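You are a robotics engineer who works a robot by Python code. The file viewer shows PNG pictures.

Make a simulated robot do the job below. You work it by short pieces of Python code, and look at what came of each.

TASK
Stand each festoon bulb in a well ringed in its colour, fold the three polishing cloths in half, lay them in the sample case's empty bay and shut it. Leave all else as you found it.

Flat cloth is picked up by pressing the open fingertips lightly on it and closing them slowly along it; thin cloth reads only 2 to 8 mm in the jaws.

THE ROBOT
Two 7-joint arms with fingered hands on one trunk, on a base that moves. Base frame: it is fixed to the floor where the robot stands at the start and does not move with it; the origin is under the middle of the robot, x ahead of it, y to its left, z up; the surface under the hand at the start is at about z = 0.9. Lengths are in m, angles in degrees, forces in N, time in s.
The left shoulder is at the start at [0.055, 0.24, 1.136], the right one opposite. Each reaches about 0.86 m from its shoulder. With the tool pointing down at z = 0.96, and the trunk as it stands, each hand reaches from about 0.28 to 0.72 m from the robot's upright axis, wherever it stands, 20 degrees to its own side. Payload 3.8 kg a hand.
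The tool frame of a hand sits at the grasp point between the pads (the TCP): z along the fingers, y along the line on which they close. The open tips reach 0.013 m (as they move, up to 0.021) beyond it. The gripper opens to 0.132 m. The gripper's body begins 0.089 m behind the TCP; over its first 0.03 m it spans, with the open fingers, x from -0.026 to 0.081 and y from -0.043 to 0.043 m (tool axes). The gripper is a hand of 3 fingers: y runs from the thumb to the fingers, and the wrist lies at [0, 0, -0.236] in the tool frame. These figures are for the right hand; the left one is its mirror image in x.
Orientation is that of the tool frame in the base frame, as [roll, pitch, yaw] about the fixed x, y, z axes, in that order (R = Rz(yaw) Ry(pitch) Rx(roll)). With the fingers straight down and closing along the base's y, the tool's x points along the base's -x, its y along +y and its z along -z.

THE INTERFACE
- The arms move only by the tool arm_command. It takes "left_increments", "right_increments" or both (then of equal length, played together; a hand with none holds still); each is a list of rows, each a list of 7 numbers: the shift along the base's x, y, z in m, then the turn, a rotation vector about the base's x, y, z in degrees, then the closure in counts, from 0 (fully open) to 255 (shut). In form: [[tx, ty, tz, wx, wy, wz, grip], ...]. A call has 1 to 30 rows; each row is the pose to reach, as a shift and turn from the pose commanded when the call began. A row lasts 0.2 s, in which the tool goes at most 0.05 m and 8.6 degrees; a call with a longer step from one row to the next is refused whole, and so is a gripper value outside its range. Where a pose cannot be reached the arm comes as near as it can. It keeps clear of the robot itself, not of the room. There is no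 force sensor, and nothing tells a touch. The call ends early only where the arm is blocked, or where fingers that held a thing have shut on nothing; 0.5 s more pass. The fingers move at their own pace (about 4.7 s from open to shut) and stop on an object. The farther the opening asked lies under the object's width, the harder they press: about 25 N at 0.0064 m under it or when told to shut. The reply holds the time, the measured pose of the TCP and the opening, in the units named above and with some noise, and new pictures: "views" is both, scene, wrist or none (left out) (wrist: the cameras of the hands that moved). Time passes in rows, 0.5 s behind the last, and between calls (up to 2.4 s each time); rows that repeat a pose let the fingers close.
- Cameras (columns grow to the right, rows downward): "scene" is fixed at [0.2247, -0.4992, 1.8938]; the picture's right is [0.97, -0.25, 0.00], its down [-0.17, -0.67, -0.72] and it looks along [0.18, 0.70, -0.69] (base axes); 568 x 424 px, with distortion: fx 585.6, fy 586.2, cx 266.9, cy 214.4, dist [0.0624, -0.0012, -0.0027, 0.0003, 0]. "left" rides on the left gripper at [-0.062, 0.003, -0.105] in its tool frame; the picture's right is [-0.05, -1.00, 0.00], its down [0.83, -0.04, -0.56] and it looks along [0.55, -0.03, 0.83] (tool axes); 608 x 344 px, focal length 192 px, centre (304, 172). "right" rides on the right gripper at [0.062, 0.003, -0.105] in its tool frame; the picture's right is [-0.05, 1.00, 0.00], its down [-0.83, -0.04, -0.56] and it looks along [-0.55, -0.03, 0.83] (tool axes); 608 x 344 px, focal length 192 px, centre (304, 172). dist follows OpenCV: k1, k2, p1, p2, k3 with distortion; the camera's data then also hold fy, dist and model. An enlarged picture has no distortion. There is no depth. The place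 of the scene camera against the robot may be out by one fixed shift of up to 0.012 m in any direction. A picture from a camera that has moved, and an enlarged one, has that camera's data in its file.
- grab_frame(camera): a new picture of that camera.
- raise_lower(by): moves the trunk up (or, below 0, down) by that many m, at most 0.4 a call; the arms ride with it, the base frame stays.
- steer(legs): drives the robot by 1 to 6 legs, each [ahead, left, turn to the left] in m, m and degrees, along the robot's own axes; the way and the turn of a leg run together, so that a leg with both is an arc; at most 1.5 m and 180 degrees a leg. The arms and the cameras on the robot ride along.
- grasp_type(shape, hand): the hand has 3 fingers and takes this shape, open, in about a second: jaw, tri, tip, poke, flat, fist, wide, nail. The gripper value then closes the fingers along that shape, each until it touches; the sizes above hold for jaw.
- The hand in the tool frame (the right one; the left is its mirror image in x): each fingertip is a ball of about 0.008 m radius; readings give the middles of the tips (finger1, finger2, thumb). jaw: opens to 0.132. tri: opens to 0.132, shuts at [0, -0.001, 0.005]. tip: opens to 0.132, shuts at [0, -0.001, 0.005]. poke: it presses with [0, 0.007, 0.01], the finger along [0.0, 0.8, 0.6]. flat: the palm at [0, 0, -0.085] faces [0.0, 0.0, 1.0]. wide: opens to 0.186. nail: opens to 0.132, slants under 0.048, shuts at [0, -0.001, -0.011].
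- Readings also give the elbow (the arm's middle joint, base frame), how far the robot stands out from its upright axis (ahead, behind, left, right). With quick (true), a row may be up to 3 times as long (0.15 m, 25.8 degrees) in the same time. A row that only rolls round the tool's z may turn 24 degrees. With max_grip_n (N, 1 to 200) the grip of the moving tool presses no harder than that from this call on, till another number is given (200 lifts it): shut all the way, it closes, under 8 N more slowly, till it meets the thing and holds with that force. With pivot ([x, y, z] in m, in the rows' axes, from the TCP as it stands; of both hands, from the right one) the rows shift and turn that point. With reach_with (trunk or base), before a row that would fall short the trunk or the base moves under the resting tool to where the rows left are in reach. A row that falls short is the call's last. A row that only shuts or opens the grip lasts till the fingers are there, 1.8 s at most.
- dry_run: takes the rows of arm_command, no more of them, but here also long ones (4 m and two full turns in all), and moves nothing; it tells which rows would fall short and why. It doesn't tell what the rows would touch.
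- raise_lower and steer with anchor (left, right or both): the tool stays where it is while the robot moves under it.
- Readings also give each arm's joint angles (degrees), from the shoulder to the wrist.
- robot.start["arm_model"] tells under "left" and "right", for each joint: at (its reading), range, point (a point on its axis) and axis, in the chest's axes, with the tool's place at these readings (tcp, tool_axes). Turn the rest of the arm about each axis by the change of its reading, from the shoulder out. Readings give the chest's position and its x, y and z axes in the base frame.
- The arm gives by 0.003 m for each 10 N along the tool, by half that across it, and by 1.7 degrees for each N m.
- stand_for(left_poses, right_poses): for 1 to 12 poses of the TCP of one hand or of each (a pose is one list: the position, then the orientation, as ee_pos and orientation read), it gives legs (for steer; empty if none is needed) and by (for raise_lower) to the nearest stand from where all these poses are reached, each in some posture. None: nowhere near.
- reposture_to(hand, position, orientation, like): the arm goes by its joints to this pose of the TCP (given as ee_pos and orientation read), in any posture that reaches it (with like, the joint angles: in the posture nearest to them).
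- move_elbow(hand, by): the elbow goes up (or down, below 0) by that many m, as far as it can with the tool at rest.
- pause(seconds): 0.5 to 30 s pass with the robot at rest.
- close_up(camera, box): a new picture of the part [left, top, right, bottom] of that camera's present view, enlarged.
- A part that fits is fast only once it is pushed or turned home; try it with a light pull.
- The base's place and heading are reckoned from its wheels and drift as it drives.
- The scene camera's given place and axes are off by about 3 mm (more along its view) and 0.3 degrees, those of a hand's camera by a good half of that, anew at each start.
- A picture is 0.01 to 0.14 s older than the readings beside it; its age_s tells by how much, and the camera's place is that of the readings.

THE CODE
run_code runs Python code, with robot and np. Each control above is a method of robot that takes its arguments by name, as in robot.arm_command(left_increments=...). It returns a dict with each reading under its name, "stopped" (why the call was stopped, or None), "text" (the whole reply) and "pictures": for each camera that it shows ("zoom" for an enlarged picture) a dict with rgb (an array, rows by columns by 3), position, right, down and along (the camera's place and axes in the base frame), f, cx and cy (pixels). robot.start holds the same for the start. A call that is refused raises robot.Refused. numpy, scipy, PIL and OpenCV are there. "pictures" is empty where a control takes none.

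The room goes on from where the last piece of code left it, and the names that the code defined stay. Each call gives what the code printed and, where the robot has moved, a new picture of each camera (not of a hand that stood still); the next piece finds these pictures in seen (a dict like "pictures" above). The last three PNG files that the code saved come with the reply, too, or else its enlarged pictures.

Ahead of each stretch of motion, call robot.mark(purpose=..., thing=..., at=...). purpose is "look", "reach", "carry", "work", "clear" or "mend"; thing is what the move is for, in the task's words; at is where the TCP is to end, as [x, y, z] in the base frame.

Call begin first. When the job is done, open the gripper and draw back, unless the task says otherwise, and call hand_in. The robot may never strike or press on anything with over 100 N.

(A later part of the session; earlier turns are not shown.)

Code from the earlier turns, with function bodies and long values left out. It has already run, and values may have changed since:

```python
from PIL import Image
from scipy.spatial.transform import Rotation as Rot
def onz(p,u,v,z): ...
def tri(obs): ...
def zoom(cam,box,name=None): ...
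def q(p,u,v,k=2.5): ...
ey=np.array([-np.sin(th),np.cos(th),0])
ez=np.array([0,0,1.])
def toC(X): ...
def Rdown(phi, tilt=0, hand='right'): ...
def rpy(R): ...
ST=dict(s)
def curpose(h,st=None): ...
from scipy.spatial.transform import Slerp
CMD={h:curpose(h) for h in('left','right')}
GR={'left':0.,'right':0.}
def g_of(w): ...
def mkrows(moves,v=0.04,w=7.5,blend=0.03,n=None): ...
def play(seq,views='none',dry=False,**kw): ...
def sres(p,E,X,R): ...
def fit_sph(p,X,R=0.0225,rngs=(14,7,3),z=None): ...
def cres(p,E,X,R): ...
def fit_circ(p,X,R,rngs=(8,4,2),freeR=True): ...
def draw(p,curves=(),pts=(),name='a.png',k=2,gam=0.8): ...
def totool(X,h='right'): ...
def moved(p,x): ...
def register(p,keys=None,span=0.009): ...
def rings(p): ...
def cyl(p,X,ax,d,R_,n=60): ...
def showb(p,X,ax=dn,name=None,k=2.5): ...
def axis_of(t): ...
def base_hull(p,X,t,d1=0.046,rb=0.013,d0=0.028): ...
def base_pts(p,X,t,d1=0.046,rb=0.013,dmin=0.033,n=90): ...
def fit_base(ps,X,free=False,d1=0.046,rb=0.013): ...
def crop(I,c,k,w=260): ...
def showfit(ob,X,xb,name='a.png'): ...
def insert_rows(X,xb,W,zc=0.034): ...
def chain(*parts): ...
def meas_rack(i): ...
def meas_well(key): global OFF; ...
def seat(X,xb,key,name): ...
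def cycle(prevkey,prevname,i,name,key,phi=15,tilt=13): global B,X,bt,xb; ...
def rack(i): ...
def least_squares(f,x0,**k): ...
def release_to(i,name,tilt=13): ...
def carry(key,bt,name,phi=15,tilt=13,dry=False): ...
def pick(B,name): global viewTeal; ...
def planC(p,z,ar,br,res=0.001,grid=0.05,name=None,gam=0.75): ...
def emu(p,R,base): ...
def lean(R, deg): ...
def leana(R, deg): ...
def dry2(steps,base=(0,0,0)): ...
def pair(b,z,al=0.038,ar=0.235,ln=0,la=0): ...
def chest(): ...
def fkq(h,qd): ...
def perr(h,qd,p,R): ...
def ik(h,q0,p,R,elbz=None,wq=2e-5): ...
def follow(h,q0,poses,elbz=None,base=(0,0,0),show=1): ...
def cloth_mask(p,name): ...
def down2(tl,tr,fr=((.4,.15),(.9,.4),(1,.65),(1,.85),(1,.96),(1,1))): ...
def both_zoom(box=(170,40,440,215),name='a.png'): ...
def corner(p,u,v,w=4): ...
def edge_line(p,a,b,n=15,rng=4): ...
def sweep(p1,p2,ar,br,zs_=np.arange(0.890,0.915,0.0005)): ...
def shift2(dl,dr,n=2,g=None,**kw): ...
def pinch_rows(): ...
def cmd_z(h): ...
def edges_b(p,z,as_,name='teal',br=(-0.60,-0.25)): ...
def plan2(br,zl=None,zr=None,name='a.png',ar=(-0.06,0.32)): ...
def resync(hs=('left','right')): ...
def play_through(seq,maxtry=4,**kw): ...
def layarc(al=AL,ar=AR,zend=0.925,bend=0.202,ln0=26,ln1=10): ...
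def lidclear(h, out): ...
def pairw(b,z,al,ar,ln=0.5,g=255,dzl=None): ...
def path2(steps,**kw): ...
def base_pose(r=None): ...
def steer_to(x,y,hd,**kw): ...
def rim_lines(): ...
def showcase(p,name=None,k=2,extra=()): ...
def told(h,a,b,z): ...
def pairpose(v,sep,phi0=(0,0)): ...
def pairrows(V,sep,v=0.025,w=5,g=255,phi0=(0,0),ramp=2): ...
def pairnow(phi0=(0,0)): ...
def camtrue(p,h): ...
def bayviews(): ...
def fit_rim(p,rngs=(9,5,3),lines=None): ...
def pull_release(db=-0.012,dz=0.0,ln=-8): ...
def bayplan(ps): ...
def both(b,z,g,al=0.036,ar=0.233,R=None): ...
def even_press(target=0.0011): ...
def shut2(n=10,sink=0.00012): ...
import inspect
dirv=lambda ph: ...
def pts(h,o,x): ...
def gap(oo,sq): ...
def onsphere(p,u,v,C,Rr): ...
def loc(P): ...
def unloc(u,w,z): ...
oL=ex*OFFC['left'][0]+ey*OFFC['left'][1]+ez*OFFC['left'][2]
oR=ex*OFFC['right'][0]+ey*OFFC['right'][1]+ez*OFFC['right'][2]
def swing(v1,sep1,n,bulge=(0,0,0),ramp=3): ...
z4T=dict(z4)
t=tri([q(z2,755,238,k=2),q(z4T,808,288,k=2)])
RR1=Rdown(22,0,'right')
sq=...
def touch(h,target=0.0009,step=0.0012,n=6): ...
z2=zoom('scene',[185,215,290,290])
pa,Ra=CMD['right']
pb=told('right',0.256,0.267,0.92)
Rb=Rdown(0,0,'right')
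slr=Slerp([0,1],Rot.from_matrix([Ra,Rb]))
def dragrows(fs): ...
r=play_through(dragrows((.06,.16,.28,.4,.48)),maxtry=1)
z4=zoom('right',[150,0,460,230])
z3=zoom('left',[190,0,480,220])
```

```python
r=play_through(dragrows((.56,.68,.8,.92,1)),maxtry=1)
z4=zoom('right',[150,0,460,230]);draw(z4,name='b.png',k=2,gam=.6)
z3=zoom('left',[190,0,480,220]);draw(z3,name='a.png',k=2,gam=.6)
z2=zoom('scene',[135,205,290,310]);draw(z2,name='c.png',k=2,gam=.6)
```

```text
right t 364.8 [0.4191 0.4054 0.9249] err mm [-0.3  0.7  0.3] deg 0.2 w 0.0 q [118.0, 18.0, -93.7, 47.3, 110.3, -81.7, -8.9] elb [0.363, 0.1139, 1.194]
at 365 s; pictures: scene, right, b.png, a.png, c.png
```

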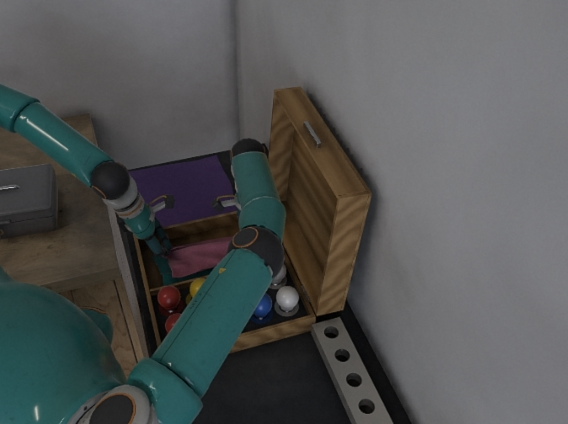

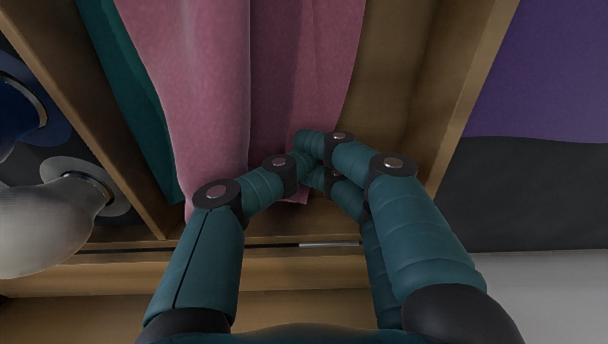

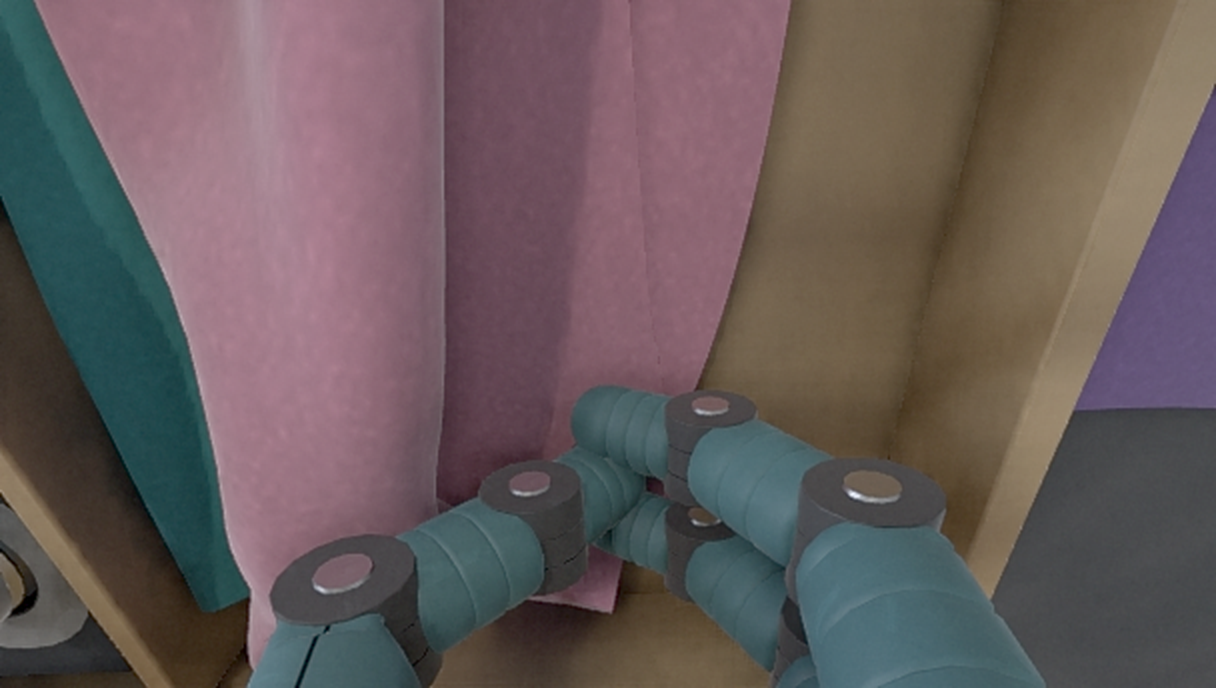

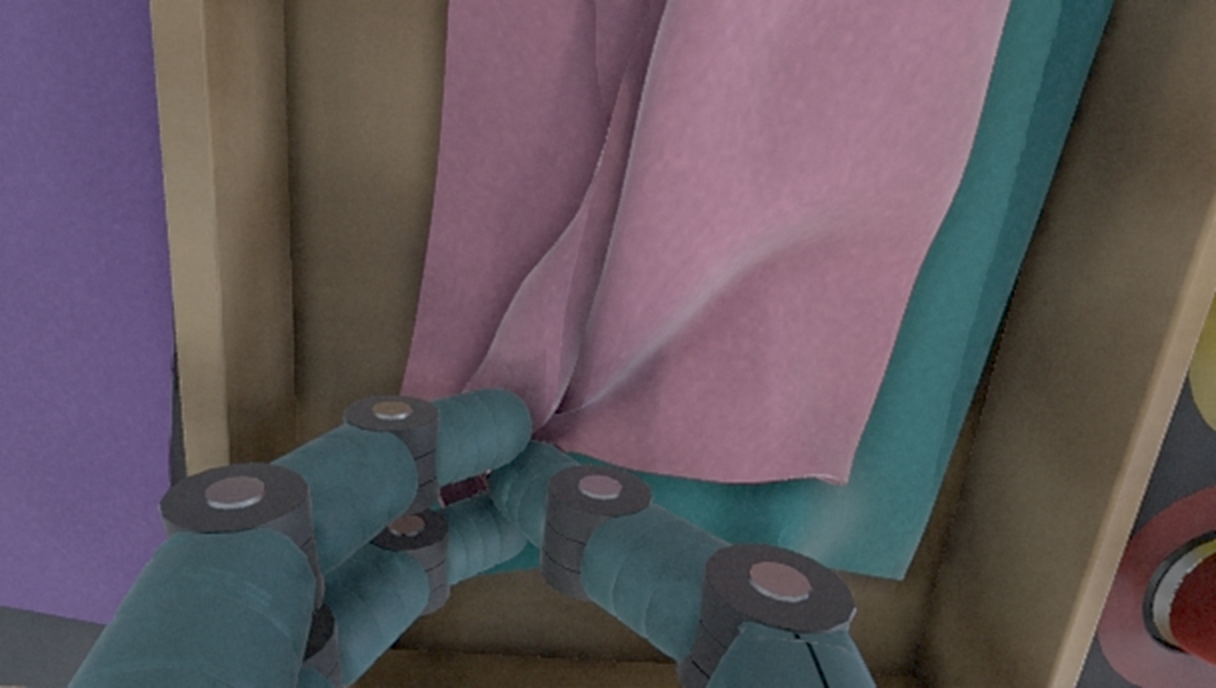

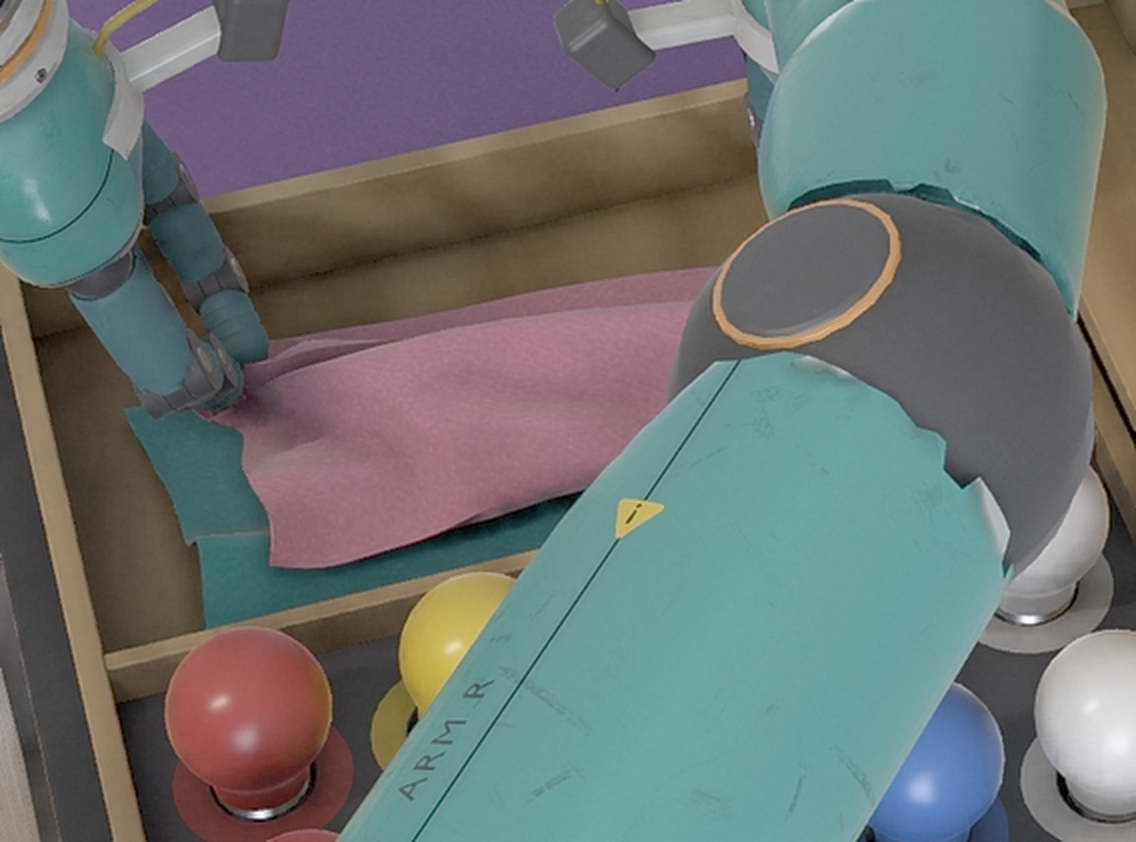

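```python
g24=g_of(0.024)
pl0,Rl0=CMD['left'];sll=Slerp([0,1],Rot.from_matrix([Rl0,Rdown(0,0,'left')]));ple=told('left',0.07,0.258,0.972)
LL=[(pl0+ez*dz,Rl0,g24) for dz in(0.001,0.002,0.003,0.006)]+[(pl0+ez*0.006+(ple-pl0-ez*0.006)*np.array([f,f,g_]),sll(f).as_matrix(),g24) for f,g_ in((.03,.15),(.2,.4),(.45,.65),(.7,.85),(.9,.96),(1,1))]
pr0,Rr0=CMD['right'];pre=told('right',0.257,0.255,0.972)
LR=[(pr0+ez*dz,Rr0,255) for dz in(0.001,0.003,0.006,0.012)]+[(pr0+ez*0.012+(pre-pr0-ez*0.012)*np.array([f,f,g_]),Rr0,g24) for f,g_ in((.03,.2),(.2,.45),(.45,.7),(.7,.87),(.9,.96),(1,1))]
robot.mark(purpose='mend',thing='pink polishing cloth',at=pre.tolist())
r=play_through({'left':LL,'right':LR},maxtry=3)
z4=zoom('right',[150,0,460,200]);draw(z4,name='b.png',k=2,gam=.6)
z3=zoom('left',[170,0,480,200]);draw(z3,name='a.png',k=2,gam=.6)
z2=zoom('scene',[135,205,290,310]);draw(z2,name='c.png',k=2,gam=.6)
```

```text
left t 367.1 [0.2362 0.3872 0.9735] err mm [ 0.1 -0.4  0.5] deg 0.3 w 0.0244 q [129.3, 64.4, -101.9, 117.1, -69.9, 71.5, -47.4] elb [-0.003, 0.5482, 1.2941]
right t 367.1 [0.4209 0.3932 0.9775] err mm [-0.2  0.4 -0.5] deg 0.1 w 0.0242 q [121.7, 22.3, -90.9, 51.2, 110.9, -86.2, -7.8] elb [0.3708, 0.0989, 1.223]
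at 367 s; pictures: scene, right, left, b.png, a.png, c.png
```

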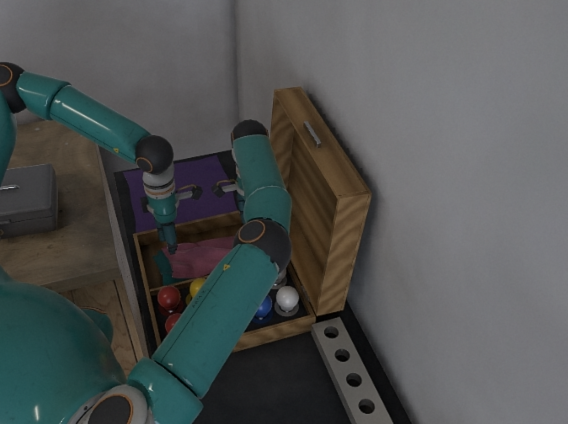

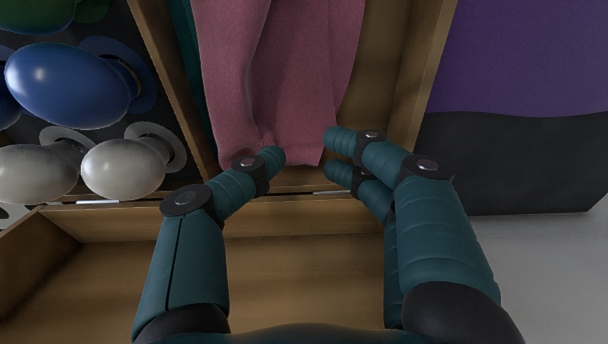

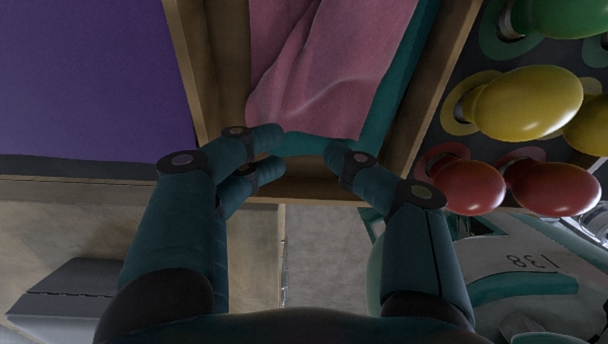

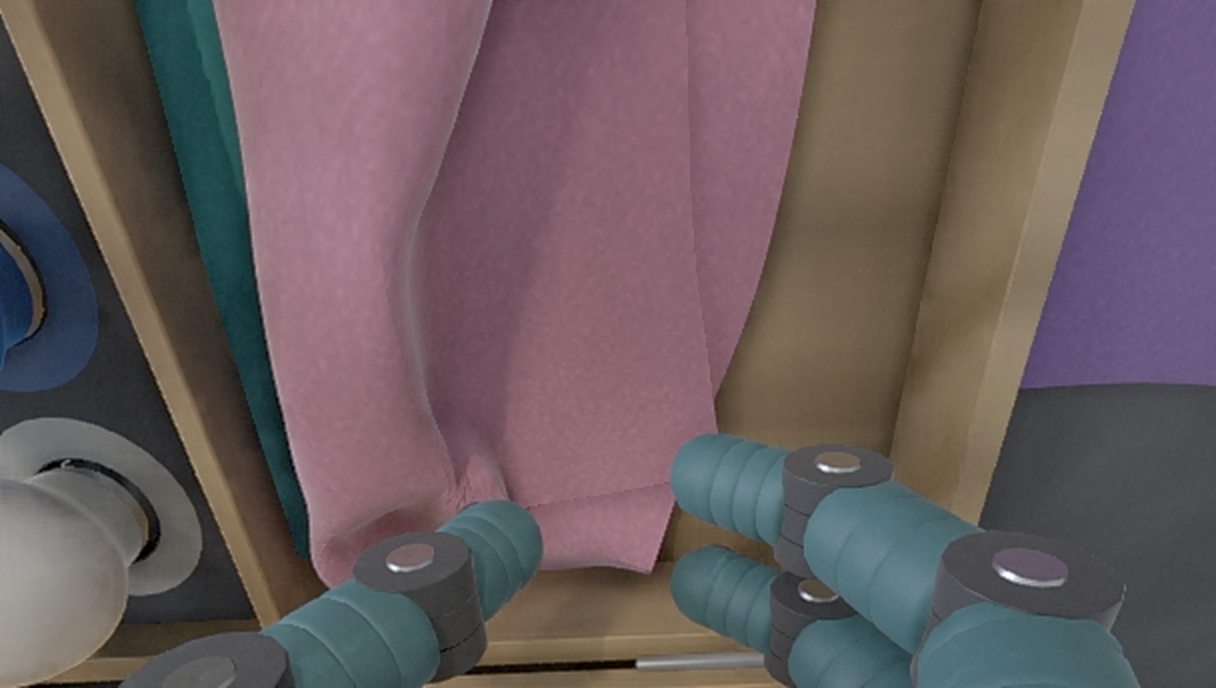

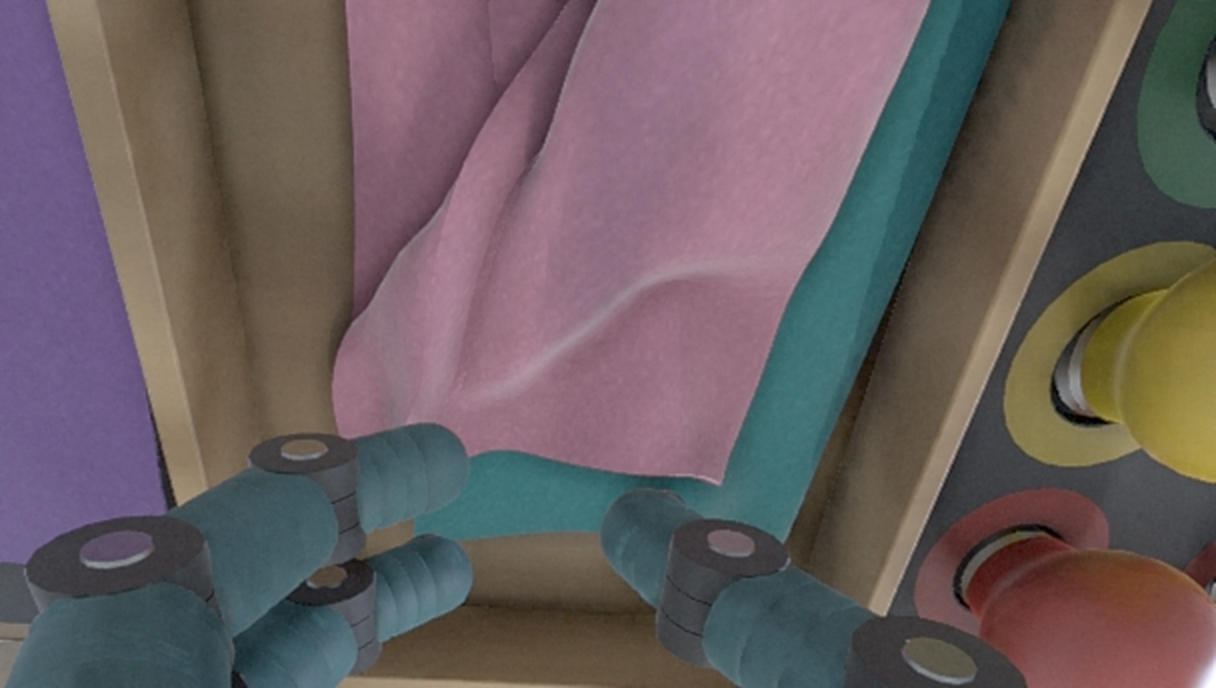

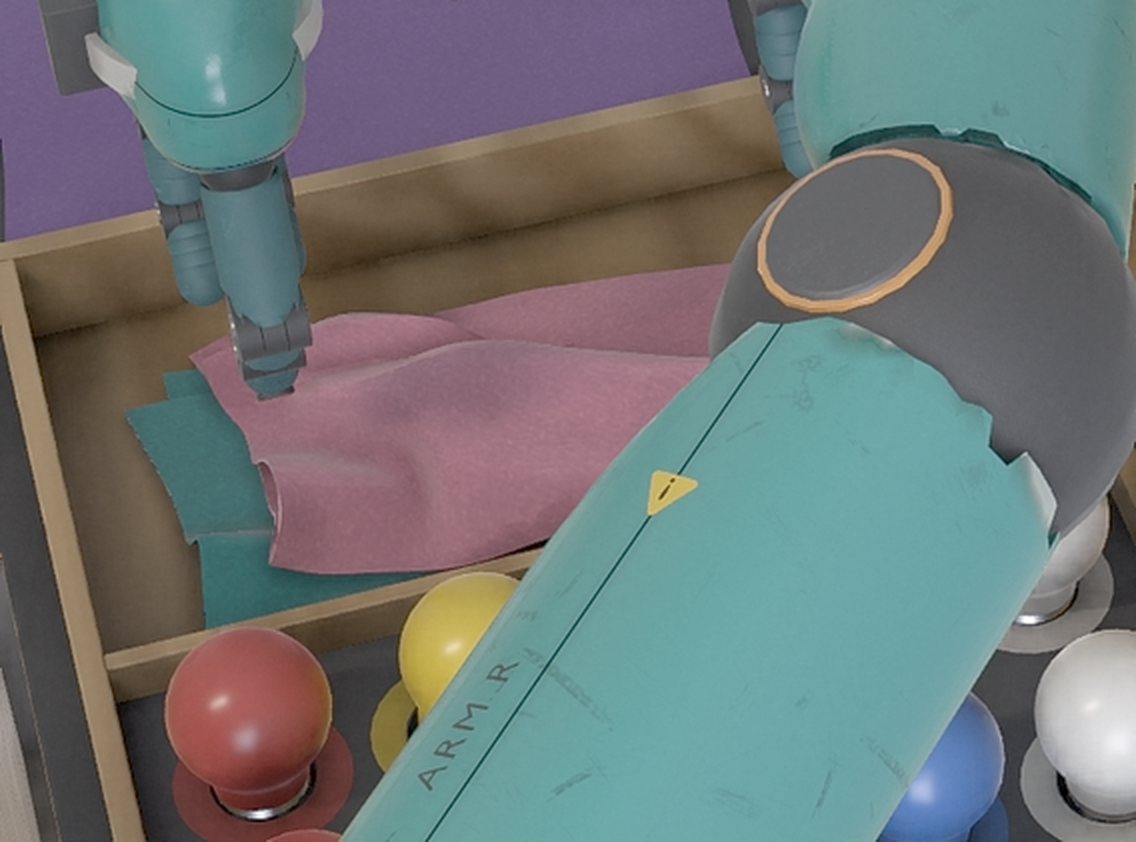

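```python
z4T=dict(z4);z4T['position']=np.array(z4['position'])+oR
z3T=dict(z3);z3T['position']=np.array(z3['position'])+oL
for nm,uv in[('bot far',(652,572)),('top far edge',(668,484)),('top edge',(718,420)),('top edge',(688,5)),('bot hem',(814,5)),('crease',(318,570)),('crease',(255,260)),('crease',(217,5))]:print(nm,toC(onz(*q(z4T,*uv,k=2),0.909)).round(3))
for nm,uv in[('crease',(720,483)),('crease',(800,280)),('crease',(925,5)),('hem',(335,400)),('bot hem',(348,5)),('top',(490,5))]:print(nm,toC(onz(*q(z3T,*uv,k=2),0.911)).round(3))
for nm,uv in[('top near',(190,357)),('teal',(127,412)),('teal',(165,374)),('teal crease',(205,622)),('pink crease',(272,568))]:print(nm,toC(onz(*q(z2,*uv,k=2),0.907)).round(3))
```

```text
bot far [0.301 0.267 0.909]
top far edge [0.273 0.272 0.909]
top edge [0.255 0.285 0.909]
top edge [0.174 0.276 0.909]
bot hem [0.175 0.3   0.909]
crease [0.295 0.169 0.909]
crease [0.213 0.179 0.909]
crease [0.169 0.186 0.909]
crease [0.06  0.207 0.911]
crease [0.111 0.199 0.911]
crease [0.159 0.188 0.911]
hem [0.078 0.309 0.911]
bot hem [0.154 0.298 0.911]
top [0.155 0.271 0.911]
top near [0.053 0.303 0.907]
teal [0.03  0.286 0.907]
teal [0.044 0.298 0.907]
teal crease [0.037 0.197 0.907]
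pink crease [0.06  0.211 0.907]
at 367 s; pictures: none, as the robot has not moved
```

```python
fl=robot.grab_frame(camera='left')['pictures']['left'];fr_=robot.grab_frame(camera='right')['pictures']['right'];fs=robot.grab_frame(camera='scene')['pictures']['scene']
zs=zoom('scene',[100,130,290,260]);draw(zs,name='c.png',k=2,gam=.6)
flT=dict(fl);flT['position']=np.array(fl['position'])+oL
T=Image.new('RGB',(1216,688*2));T.paste(draw(fl,name=None,k=2,gam=.6),(0,0));T.paste(draw(fr_,name=None,k=2,gam=.6),(0,688));T.save('b.png')
print(ST['stands out'],base_pose(),ST['chest position'])
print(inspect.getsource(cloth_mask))
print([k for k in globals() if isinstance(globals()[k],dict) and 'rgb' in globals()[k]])
```

```text
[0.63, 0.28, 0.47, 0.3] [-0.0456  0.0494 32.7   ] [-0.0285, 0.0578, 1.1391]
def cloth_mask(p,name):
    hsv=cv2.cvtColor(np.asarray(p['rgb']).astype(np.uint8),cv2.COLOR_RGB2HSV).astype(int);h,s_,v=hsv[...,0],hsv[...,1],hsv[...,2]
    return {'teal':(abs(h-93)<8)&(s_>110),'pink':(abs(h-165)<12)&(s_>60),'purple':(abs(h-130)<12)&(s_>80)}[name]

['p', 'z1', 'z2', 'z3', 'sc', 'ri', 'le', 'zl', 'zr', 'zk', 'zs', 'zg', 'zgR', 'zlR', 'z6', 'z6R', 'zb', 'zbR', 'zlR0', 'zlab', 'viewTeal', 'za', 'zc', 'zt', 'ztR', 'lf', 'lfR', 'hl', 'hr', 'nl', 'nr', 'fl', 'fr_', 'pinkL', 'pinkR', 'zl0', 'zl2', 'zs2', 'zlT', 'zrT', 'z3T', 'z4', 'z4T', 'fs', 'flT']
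at 367 s; pictures: c.png, b.png
```

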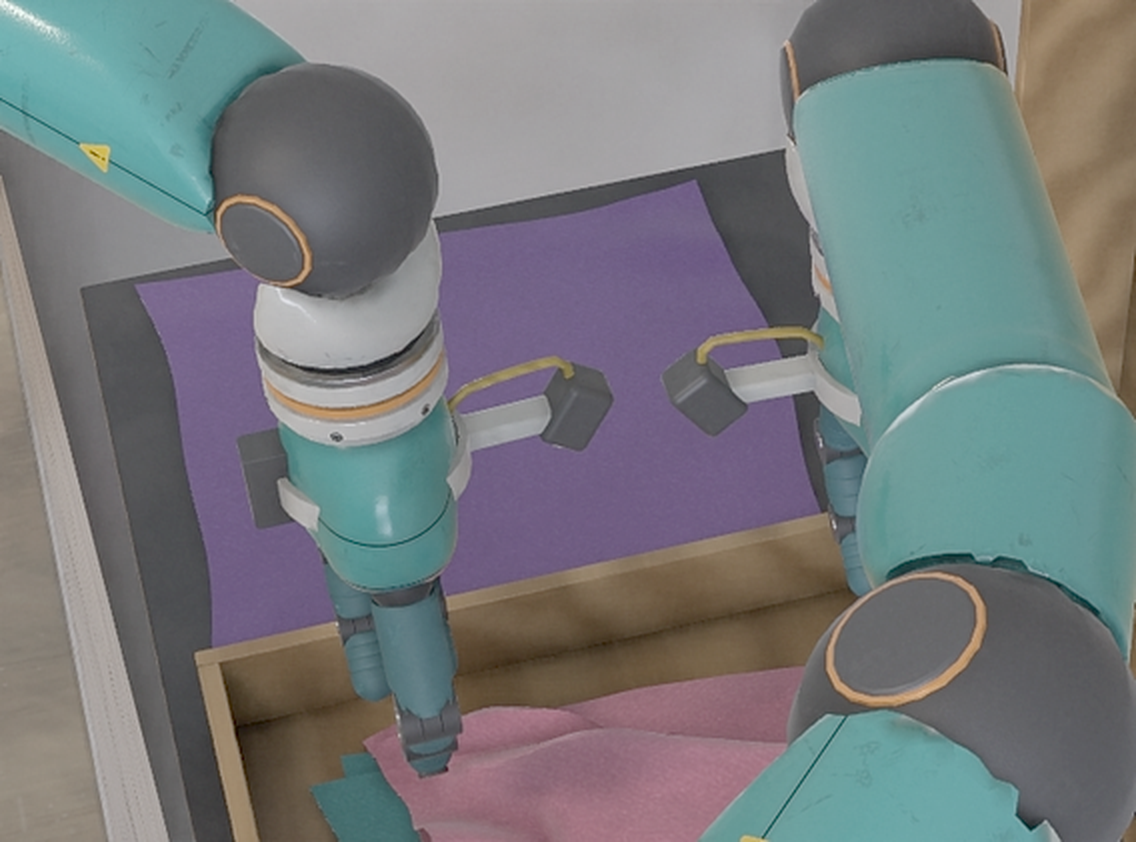

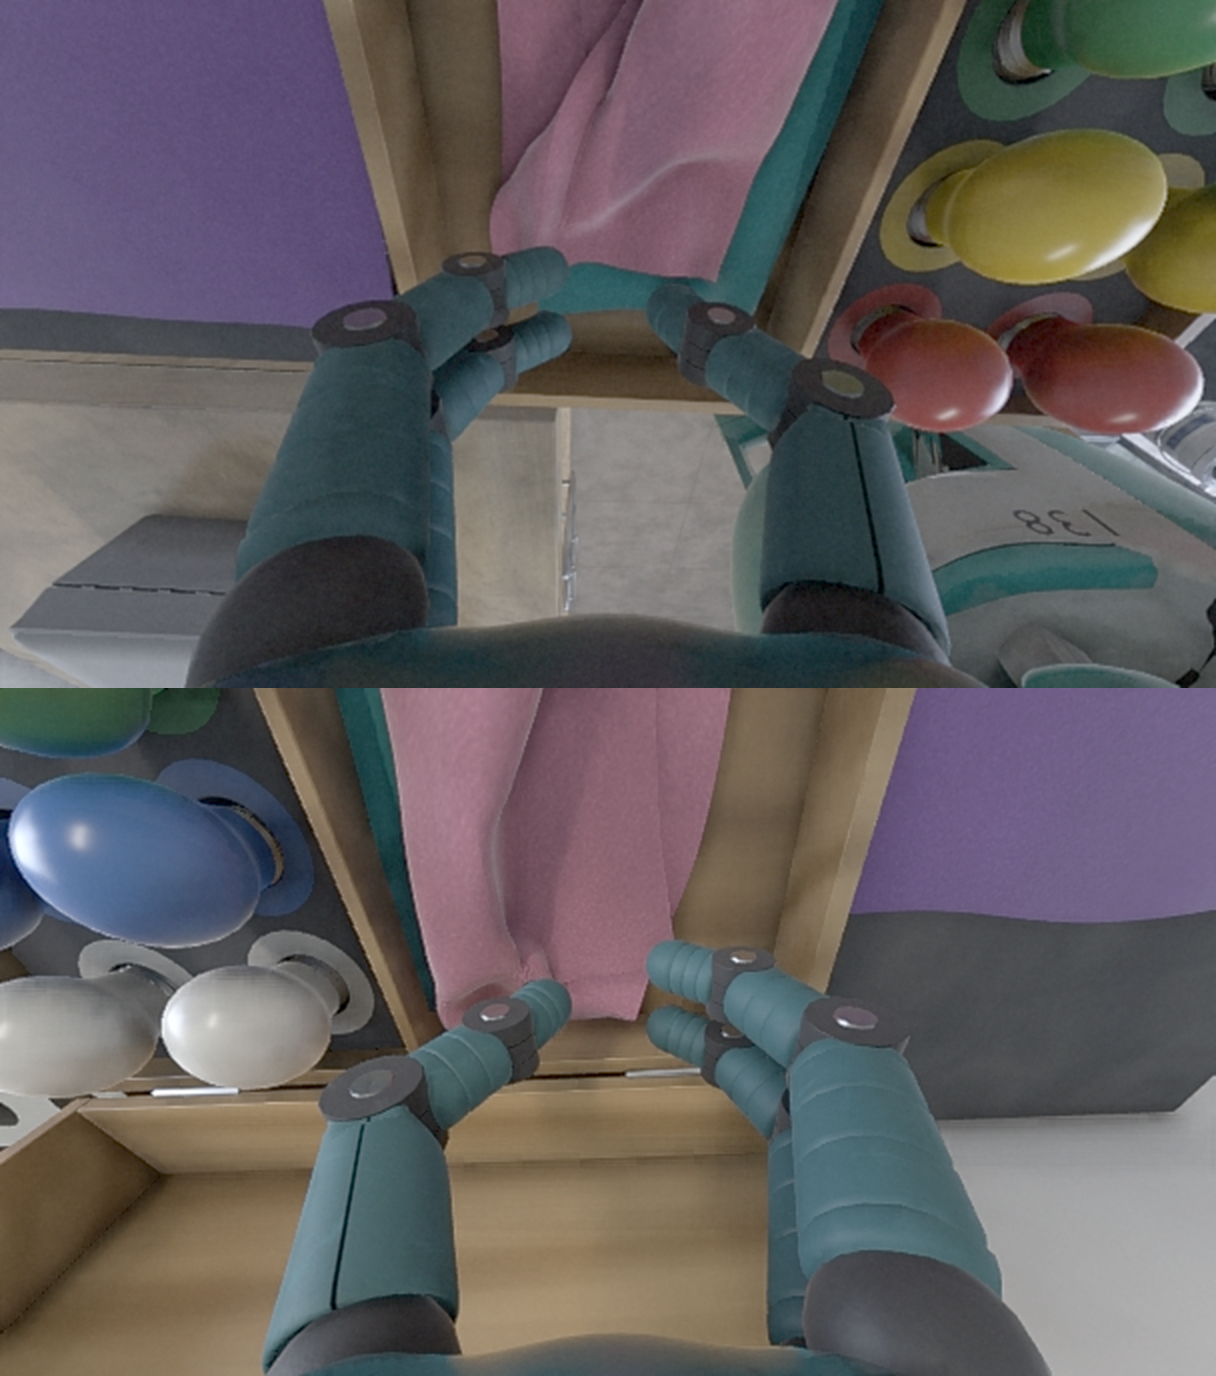

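```python
print('cab back',toC(onz(fs,88,112,0.91)).round(3),onz(fs,88,112,0.91).round(3))
for uv in[(135,286),(697,181),(215,645),(820,512),(173,370),(800,420)]: print(uv,toC(onz(*q(zs,*uv,k=2),0.897)).round(3))
print('foot',onz(*q(flT,718,418,k=2),0.1).round(3),onz(*q(flT,718,418,k=2),0.4).round(3),'hip',onz(*q(flT,733,560,k=2),0.75).round(3))
b0=base_pose()
def relbase(x,y,hd):
    # emu-base so that the present chest pose stands for a robot at (x,y,hd)
    d=hd-b0[2];Rz=Rot.from_euler('z',d,degrees=True).as_matrix();t=np.array([x,y,0])-Rz@np.array([b0[0],b0[1],0]);return (t[0],t[1],d)
PRp=(told('right',0.133,0.39,0.91),Rdown(-90,0,'right'));PLp=(told('left',0.133,0.585,0.91),Rdown(90,0,'left'))
for B in[(-0.0456,0.0494,32.7),(-0.04,0.075,36),(-0.04,0.09,37),(-0.035,0.10,36),(-0.02,0.12,35)]:
    rb=relbase(*B);s=''
    for h,(p,R_) in(('right',PRp),('left',PLp)):
        q0=np.array(ST[h+'_joint angles']);q0[6]+=90 if h=='left' else 90*(1 if h=='right' else 0)
        qq,P,e=ik(h,q0,*emu(p,R_,rb));s+=f' {h} {qq.round(0)} e {e:.4f}'
    print(B,s)
```

```text
cab back [-0.049  0.902  0.91 ] [0.08  1.032 0.91 ]
(135, 286) [0.008 0.614 0.897]
(697, 181) [0.262 0.61  0.897]
(215, 645) [0.007 0.383 0.897]
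(820, 512) [0.256 0.382 0.897]
(173, 370) [0.016 0.553 0.897]
(800, 420) [0.263 0.439 0.897]
foot [-0.615 -0.086  0.1  ] [-0.334  0.064  0.4  ] hip [-0.317  0.13   0.75 ]
(-0.0456, 0.0494, 32.7)  right [121. -14. -89.  11. 109. -84.  78.] e 0.0190 left [ 107.   59. -101.   47.  -66.   79.  -22.] e 0.0000
(-0.04, 0.075, 36)  right [120.  -2. -92.  31. 110. -84.  89.] e 0.0000 left [ 109.   57. -101.   53.  -67.   78.  -17.] e 0.0000
(-0.04, 0.09, 37)  right [120.   6. -92.  45. 110. -81.  95.] e 0.0000 left [ 110.   56. -101.   56.  -68.   77.  -14.] e 0.0000
(-0.035, 0.1, 36)  right [121.   7. -92.  49. 110. -80.  98.] e 0.0000 left [ 111.   60. -102.   63.  -68.   76.  -11.] e 0.0000
(-0.02, 0.12, 35)  right [122.  10. -92.  59. 109. -78. 103.] e 0.0000 left [ 112.   66. -104.   74.  -69.   74.   -5.] e 0.0000
at 367 s; pictures: none, as the robot has not moved
```

```python
B1=(-0.04,0.09,37);rb=relbase(*B1)
G45=g_of(0.046)
hovR=(told('right',0.133,0.392,0.985),Rdown(-90,0,'right'));hovL=(told('left',0.135,0.583,0.985),Rdown(90,0,'left'))
preR=emu(*hovR,rb);preL=emu(*hovL,rb);print(toC(preR[0]),toC(preL[0]))
wr=[(told('right',0.24,0.262,1.0),Rdown(-20,0,'right'),G45),(preR[0],preR[1],G45)]
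wl=[(told('left',0.075,0.30,1.005),Rdown(12,0,'left'),G45),(told('left',0.12,0.46,1.01),Rdown(55,0,'left'),G45),(preL[0],preL[1],G45)]
sq=mkrows({'left':wl,'right':wr},v=0.035,w=8);print(len(sq['left']))
oo={h:follow(h,ST[h+'_joint angles'],sq[h],show=5) for h in sq};print(lidclear('right',oo['right']),gap(oo,sq))
sv=dict(CMD)
P0=(180,0)
pp=pairpose([0.134,0.4875,0.91,90,0],0.191,P0);print([ (toC(pp[h][0]).round(3)) for h in pp])
CMD.update(sv)
```

```text
[0.15078524 0.31206848 0.991     ] [0.16931985 0.50522248 0.986     ]
15
l 0 [0.24 0.39 0.98] [ 130.   65. -102.  117.  -70.   72.  -47.] elb [-0.    0.55  1.29] err 0.0
l 5 [0.25 0.47 1.01] [ 131.   70. -104.  106.  -66.   77.  -42.] elb [-0.03  0.56  1.3 ] err 0.0
l 10 [0.28 0.6  1.01] [ 126.   66. -109.   77.  -63.   81.  -29.] elb [-0.01  0.56  1.28] err 0.0
l 14 [0.32 0.65 0.99] [ 121.   56. -110.   54.  -59.   82.  -17.] elb [0.04 0.54 1.25] err 0.0
r 0 [0.42 0.39 0.98] [122.  22. -91.  51. 111. -86.  -6.] elb [0.37 0.1  1.23] err 0.0
r 5 [0.39 0.41 1.  ] [126.  20. -92.  51. 115. -87.  25.] elb [0.35 0.11 1.24] err 0.0
r 10 [0.35 0.44 1.  ] [128.  13. -95.  46. 119. -86.  66.] elb [0.32 0.14 1.24] err 0.0
r 14 [0.31 0.46 0.99] [130.   7. -97.  41. 122. -85.  92.] elb [0.29 0.16 1.24] err 0.0
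0.084 [0.06, 0.056, 0.054, 0.053, 0.054, 0.068, 0.087, 0.095, 0.102, 0.111, 0.116, 0.118, 0.123, 0.129, 0.132]
[array([0.132, 0.383, 0.911]), array([0.13 , 0.571, 0.916])]
at 367 s; pictures: none, as the robot has not moved
```

```python
sv=dict(CMD)
v0=[0.134,0.4875,0.91,-90,0]
pp=pairpose(v0,0.191,P0)
for h in pp: CMD[h]=pp[h]
VP=[v0,[0.134,0.485,0.99,-90,0],[0.135,0.47,1.07,-85,8],[0.145,0.43,1.10,-50,20],[0.155,0.395,1.10,-10,26],[0.157,0.38,1.06,0,27],[0.157,0.35,1.034,0,24],[0.157,0.302,1.024,0,20],[0.157,0.262,1.003,0,15],[0.157,0.230,0.975,0,9],[0.157,0.208,0.94,0,3]]
sp=pairrows(VP,sep=0.186,v=0.025,w=6,phi0=P0);CMD.update(sv);print(len(sp['left']))
op={h:follow(h,oo[h][-1][0],sp[h],base=rb,show=4) for h in sp};print(lidclear('right',op['right']),min(gap(op,sp)))
play(sq,dry=True);
```

```text
33
l 0 [0.28 0.72 0.92] [ 115.   55. -111.   57.  -60.   74.  -16.] elb [0.01 0.6  1.22] err 0.0
l 4 [0.28 0.71 1.01] [ 123.   57. -110.   55.  -59.   84.  -16.] elb [0.01 0.59 1.26] err 0.0
l 8 [0.27 0.69 1.08] [ 136.   60. -114.   69.  -66.   85.    4.] elb [-0.02  0.57  1.32] err 0.0
l 12 [0.24 0.65 1.1 ] [ 146.   64. -119.   88.  -71.   84.   42.] elb [-0.05  0.56  1.35] err 0.0
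l 16 [0.22 0.6  1.1 ] [ 152.   64. -121.  101.  -72.   83.   77.] elb [-0.06  0.54  1.37] err 0.0
l 20 [0.22 0.54 1.1 ] [ 157.   59. -122.  109.  -70.   82.  110.] elb [-0.05  0.52  1.4 ] err 0.0
l 24 [0.22 0.47 1.03] [ 154.   51. -121.  116.  -70.   73.  134.] elb [-0.    0.5   1.39] err 0.0
l 28 [0.23 0.38 1.  ] [ 151.   44. -115.  118.  -64.   66.  142.] elb [0.03 0.49 1.38] err 0.0
l 32 [0.23 0.34 0.94] [ 143.   42. -114.  119.  -66.   55.  145.] elb [0.06 0.5  1.35] err 0.0
r 0 [0.29 0.52 0.92] [ 124.    6. -100.   44.  119.  -79.   93.] elb [0.3  0.23 1.2 ] err 0.0
r 4 [0.29 0.52 1.01] [132.   9. -96.  43. 122. -86.  92.] elb [0.29 0.22 1.25] err 0.0
r 8 [0.31 0.5  1.09] [136.  24. -92.  62. 121. -79.  88.] elb [0.34 0.16 1.3 ] err 0.0
r 12 [0.35 0.49 1.1 ] [133.  34. -88.  69. 116. -74.  63.] elb [0.38 0.12 1.3 ] err 0.0
r 16 [0.39 0.5  1.11] [129.  36. -85.  67. 113. -72.  36.] elb [0.4  0.11 1.29] err 0.0
r 20 [0.4  0.51 1.11] [127.  35. -82.  63. 110. -71.  10.] elb [0.4  0.12 1.27] err 0.0
r 24 [0.41 0.48 1.04] [121.  41. -84.  76. 106. -66.   5.] elb [0.43 0.09 1.25] err 0.0
r 28 [0.41 0.39 1.  ] [120.  50. -88.  90. 106. -71.   8.] elb [0.45 0.04 1.25] err 0.0
r 32 [0.42 0.35 0.95] [118.  49. -93.  92. 105. -75.   9.] elb [0.45 0.04 1.24] err 0.0
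0.071 0.119
15 rows: every row is in reach
left fingertips at the last pose, as now bent (base frame): [[0.302, 0.662, 0.981], [0.302, 0.638, 0.981], [0.343, 0.649, 0.982]]
right fingertips at the last pose, as now bent (base frame): [[0.335, 0.468, 0.986], [0.335, 0.444, 0.986], [0.294, 0.456, 0.987]]
at 367 s; pictures: scene
```

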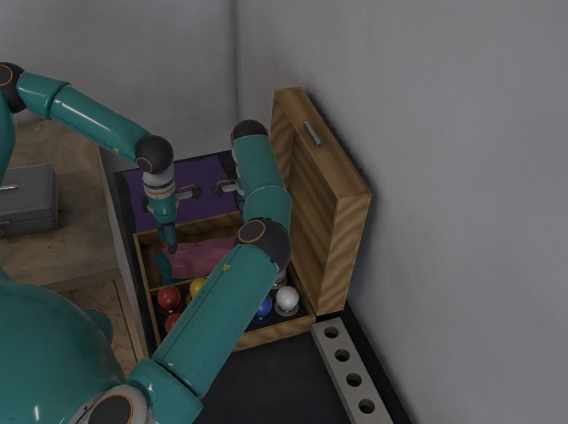

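```python
robot.mark(purpose='reach',thing='purple polishing cloth',at=told('right',0.133,0.39,0.91).tolist())
r=play_through(sq,maxtry=1)
r=steer_to(*B1)
print(base_pose(),toC(curpose('left')[0]),toC(curpose('right')[0]))
fl=robot.grab_frame(camera='left')['pictures']['left'];fr_=robot.grab_frame(camera='right')['pictures']['right']
T=Image.new('RGB',(1216,688*2));T.paste(draw(fl,name=None,k=2,gam=.6),(0,0));T.paste(draw(fr_,name=None,k=2,gam=.6),(0,688));T.save('b.png')
zs=zoom('scene',[100,130,320,330]);draw(zs,name='c.png',k=2.5,gam=.6)
```

```text
left t 370.6 [0.3214 0.6488 0.986 ] err mm [-0.3 -0.7  0. ] deg 0.2 w 0.0453 q [120.8, 55.6, -110.7, 53.8, -58.5, 81.7, -17.2] elb [0.0442, 0.542, 1.2513]
right t 370.6 [0.3142 0.4558 0.9908] err mm [-0.7  0.3 -0.2] deg 0.4 w 0.046 q [129.1, 6.2, -96.4, 40.3, 120.8, -86.0, 91.7] elb [0.2919, 0.159, 1.234]
[0.027795700276776327, 0.030118417058730293, 4.299999999999997] -> [-0.0379, 0.0903, 37.5] [0.7, 0.28, 0.44, 0.32] None
left t 372.1 [0.2804 0.7144 0.9865] err mm [0. 0. 0.] deg 0.0 w 0.0453 q [120.7, 55.6, -110.7, 53.7, -58.6, 81.7, -17.4] elb [0.0119, 0.5871, 1.2498]
right t 372.1 [0.2875 0.5209 0.9914] err mm [0. 0. 0.] deg 0.0 w 0.046 q [129.1, 6.2, -96.4, 40.4, 120.8, -86.0, 91.6] elb [0.2871, 0.2232, 1.235]
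[-0.0379  0.0903 37.5   ] [0.13208106 0.57254105 0.9865    ] [0.12742778 0.37896676 0.9914    ]
at 372 s; pictures: scene, right, left, b.png, c.png
```

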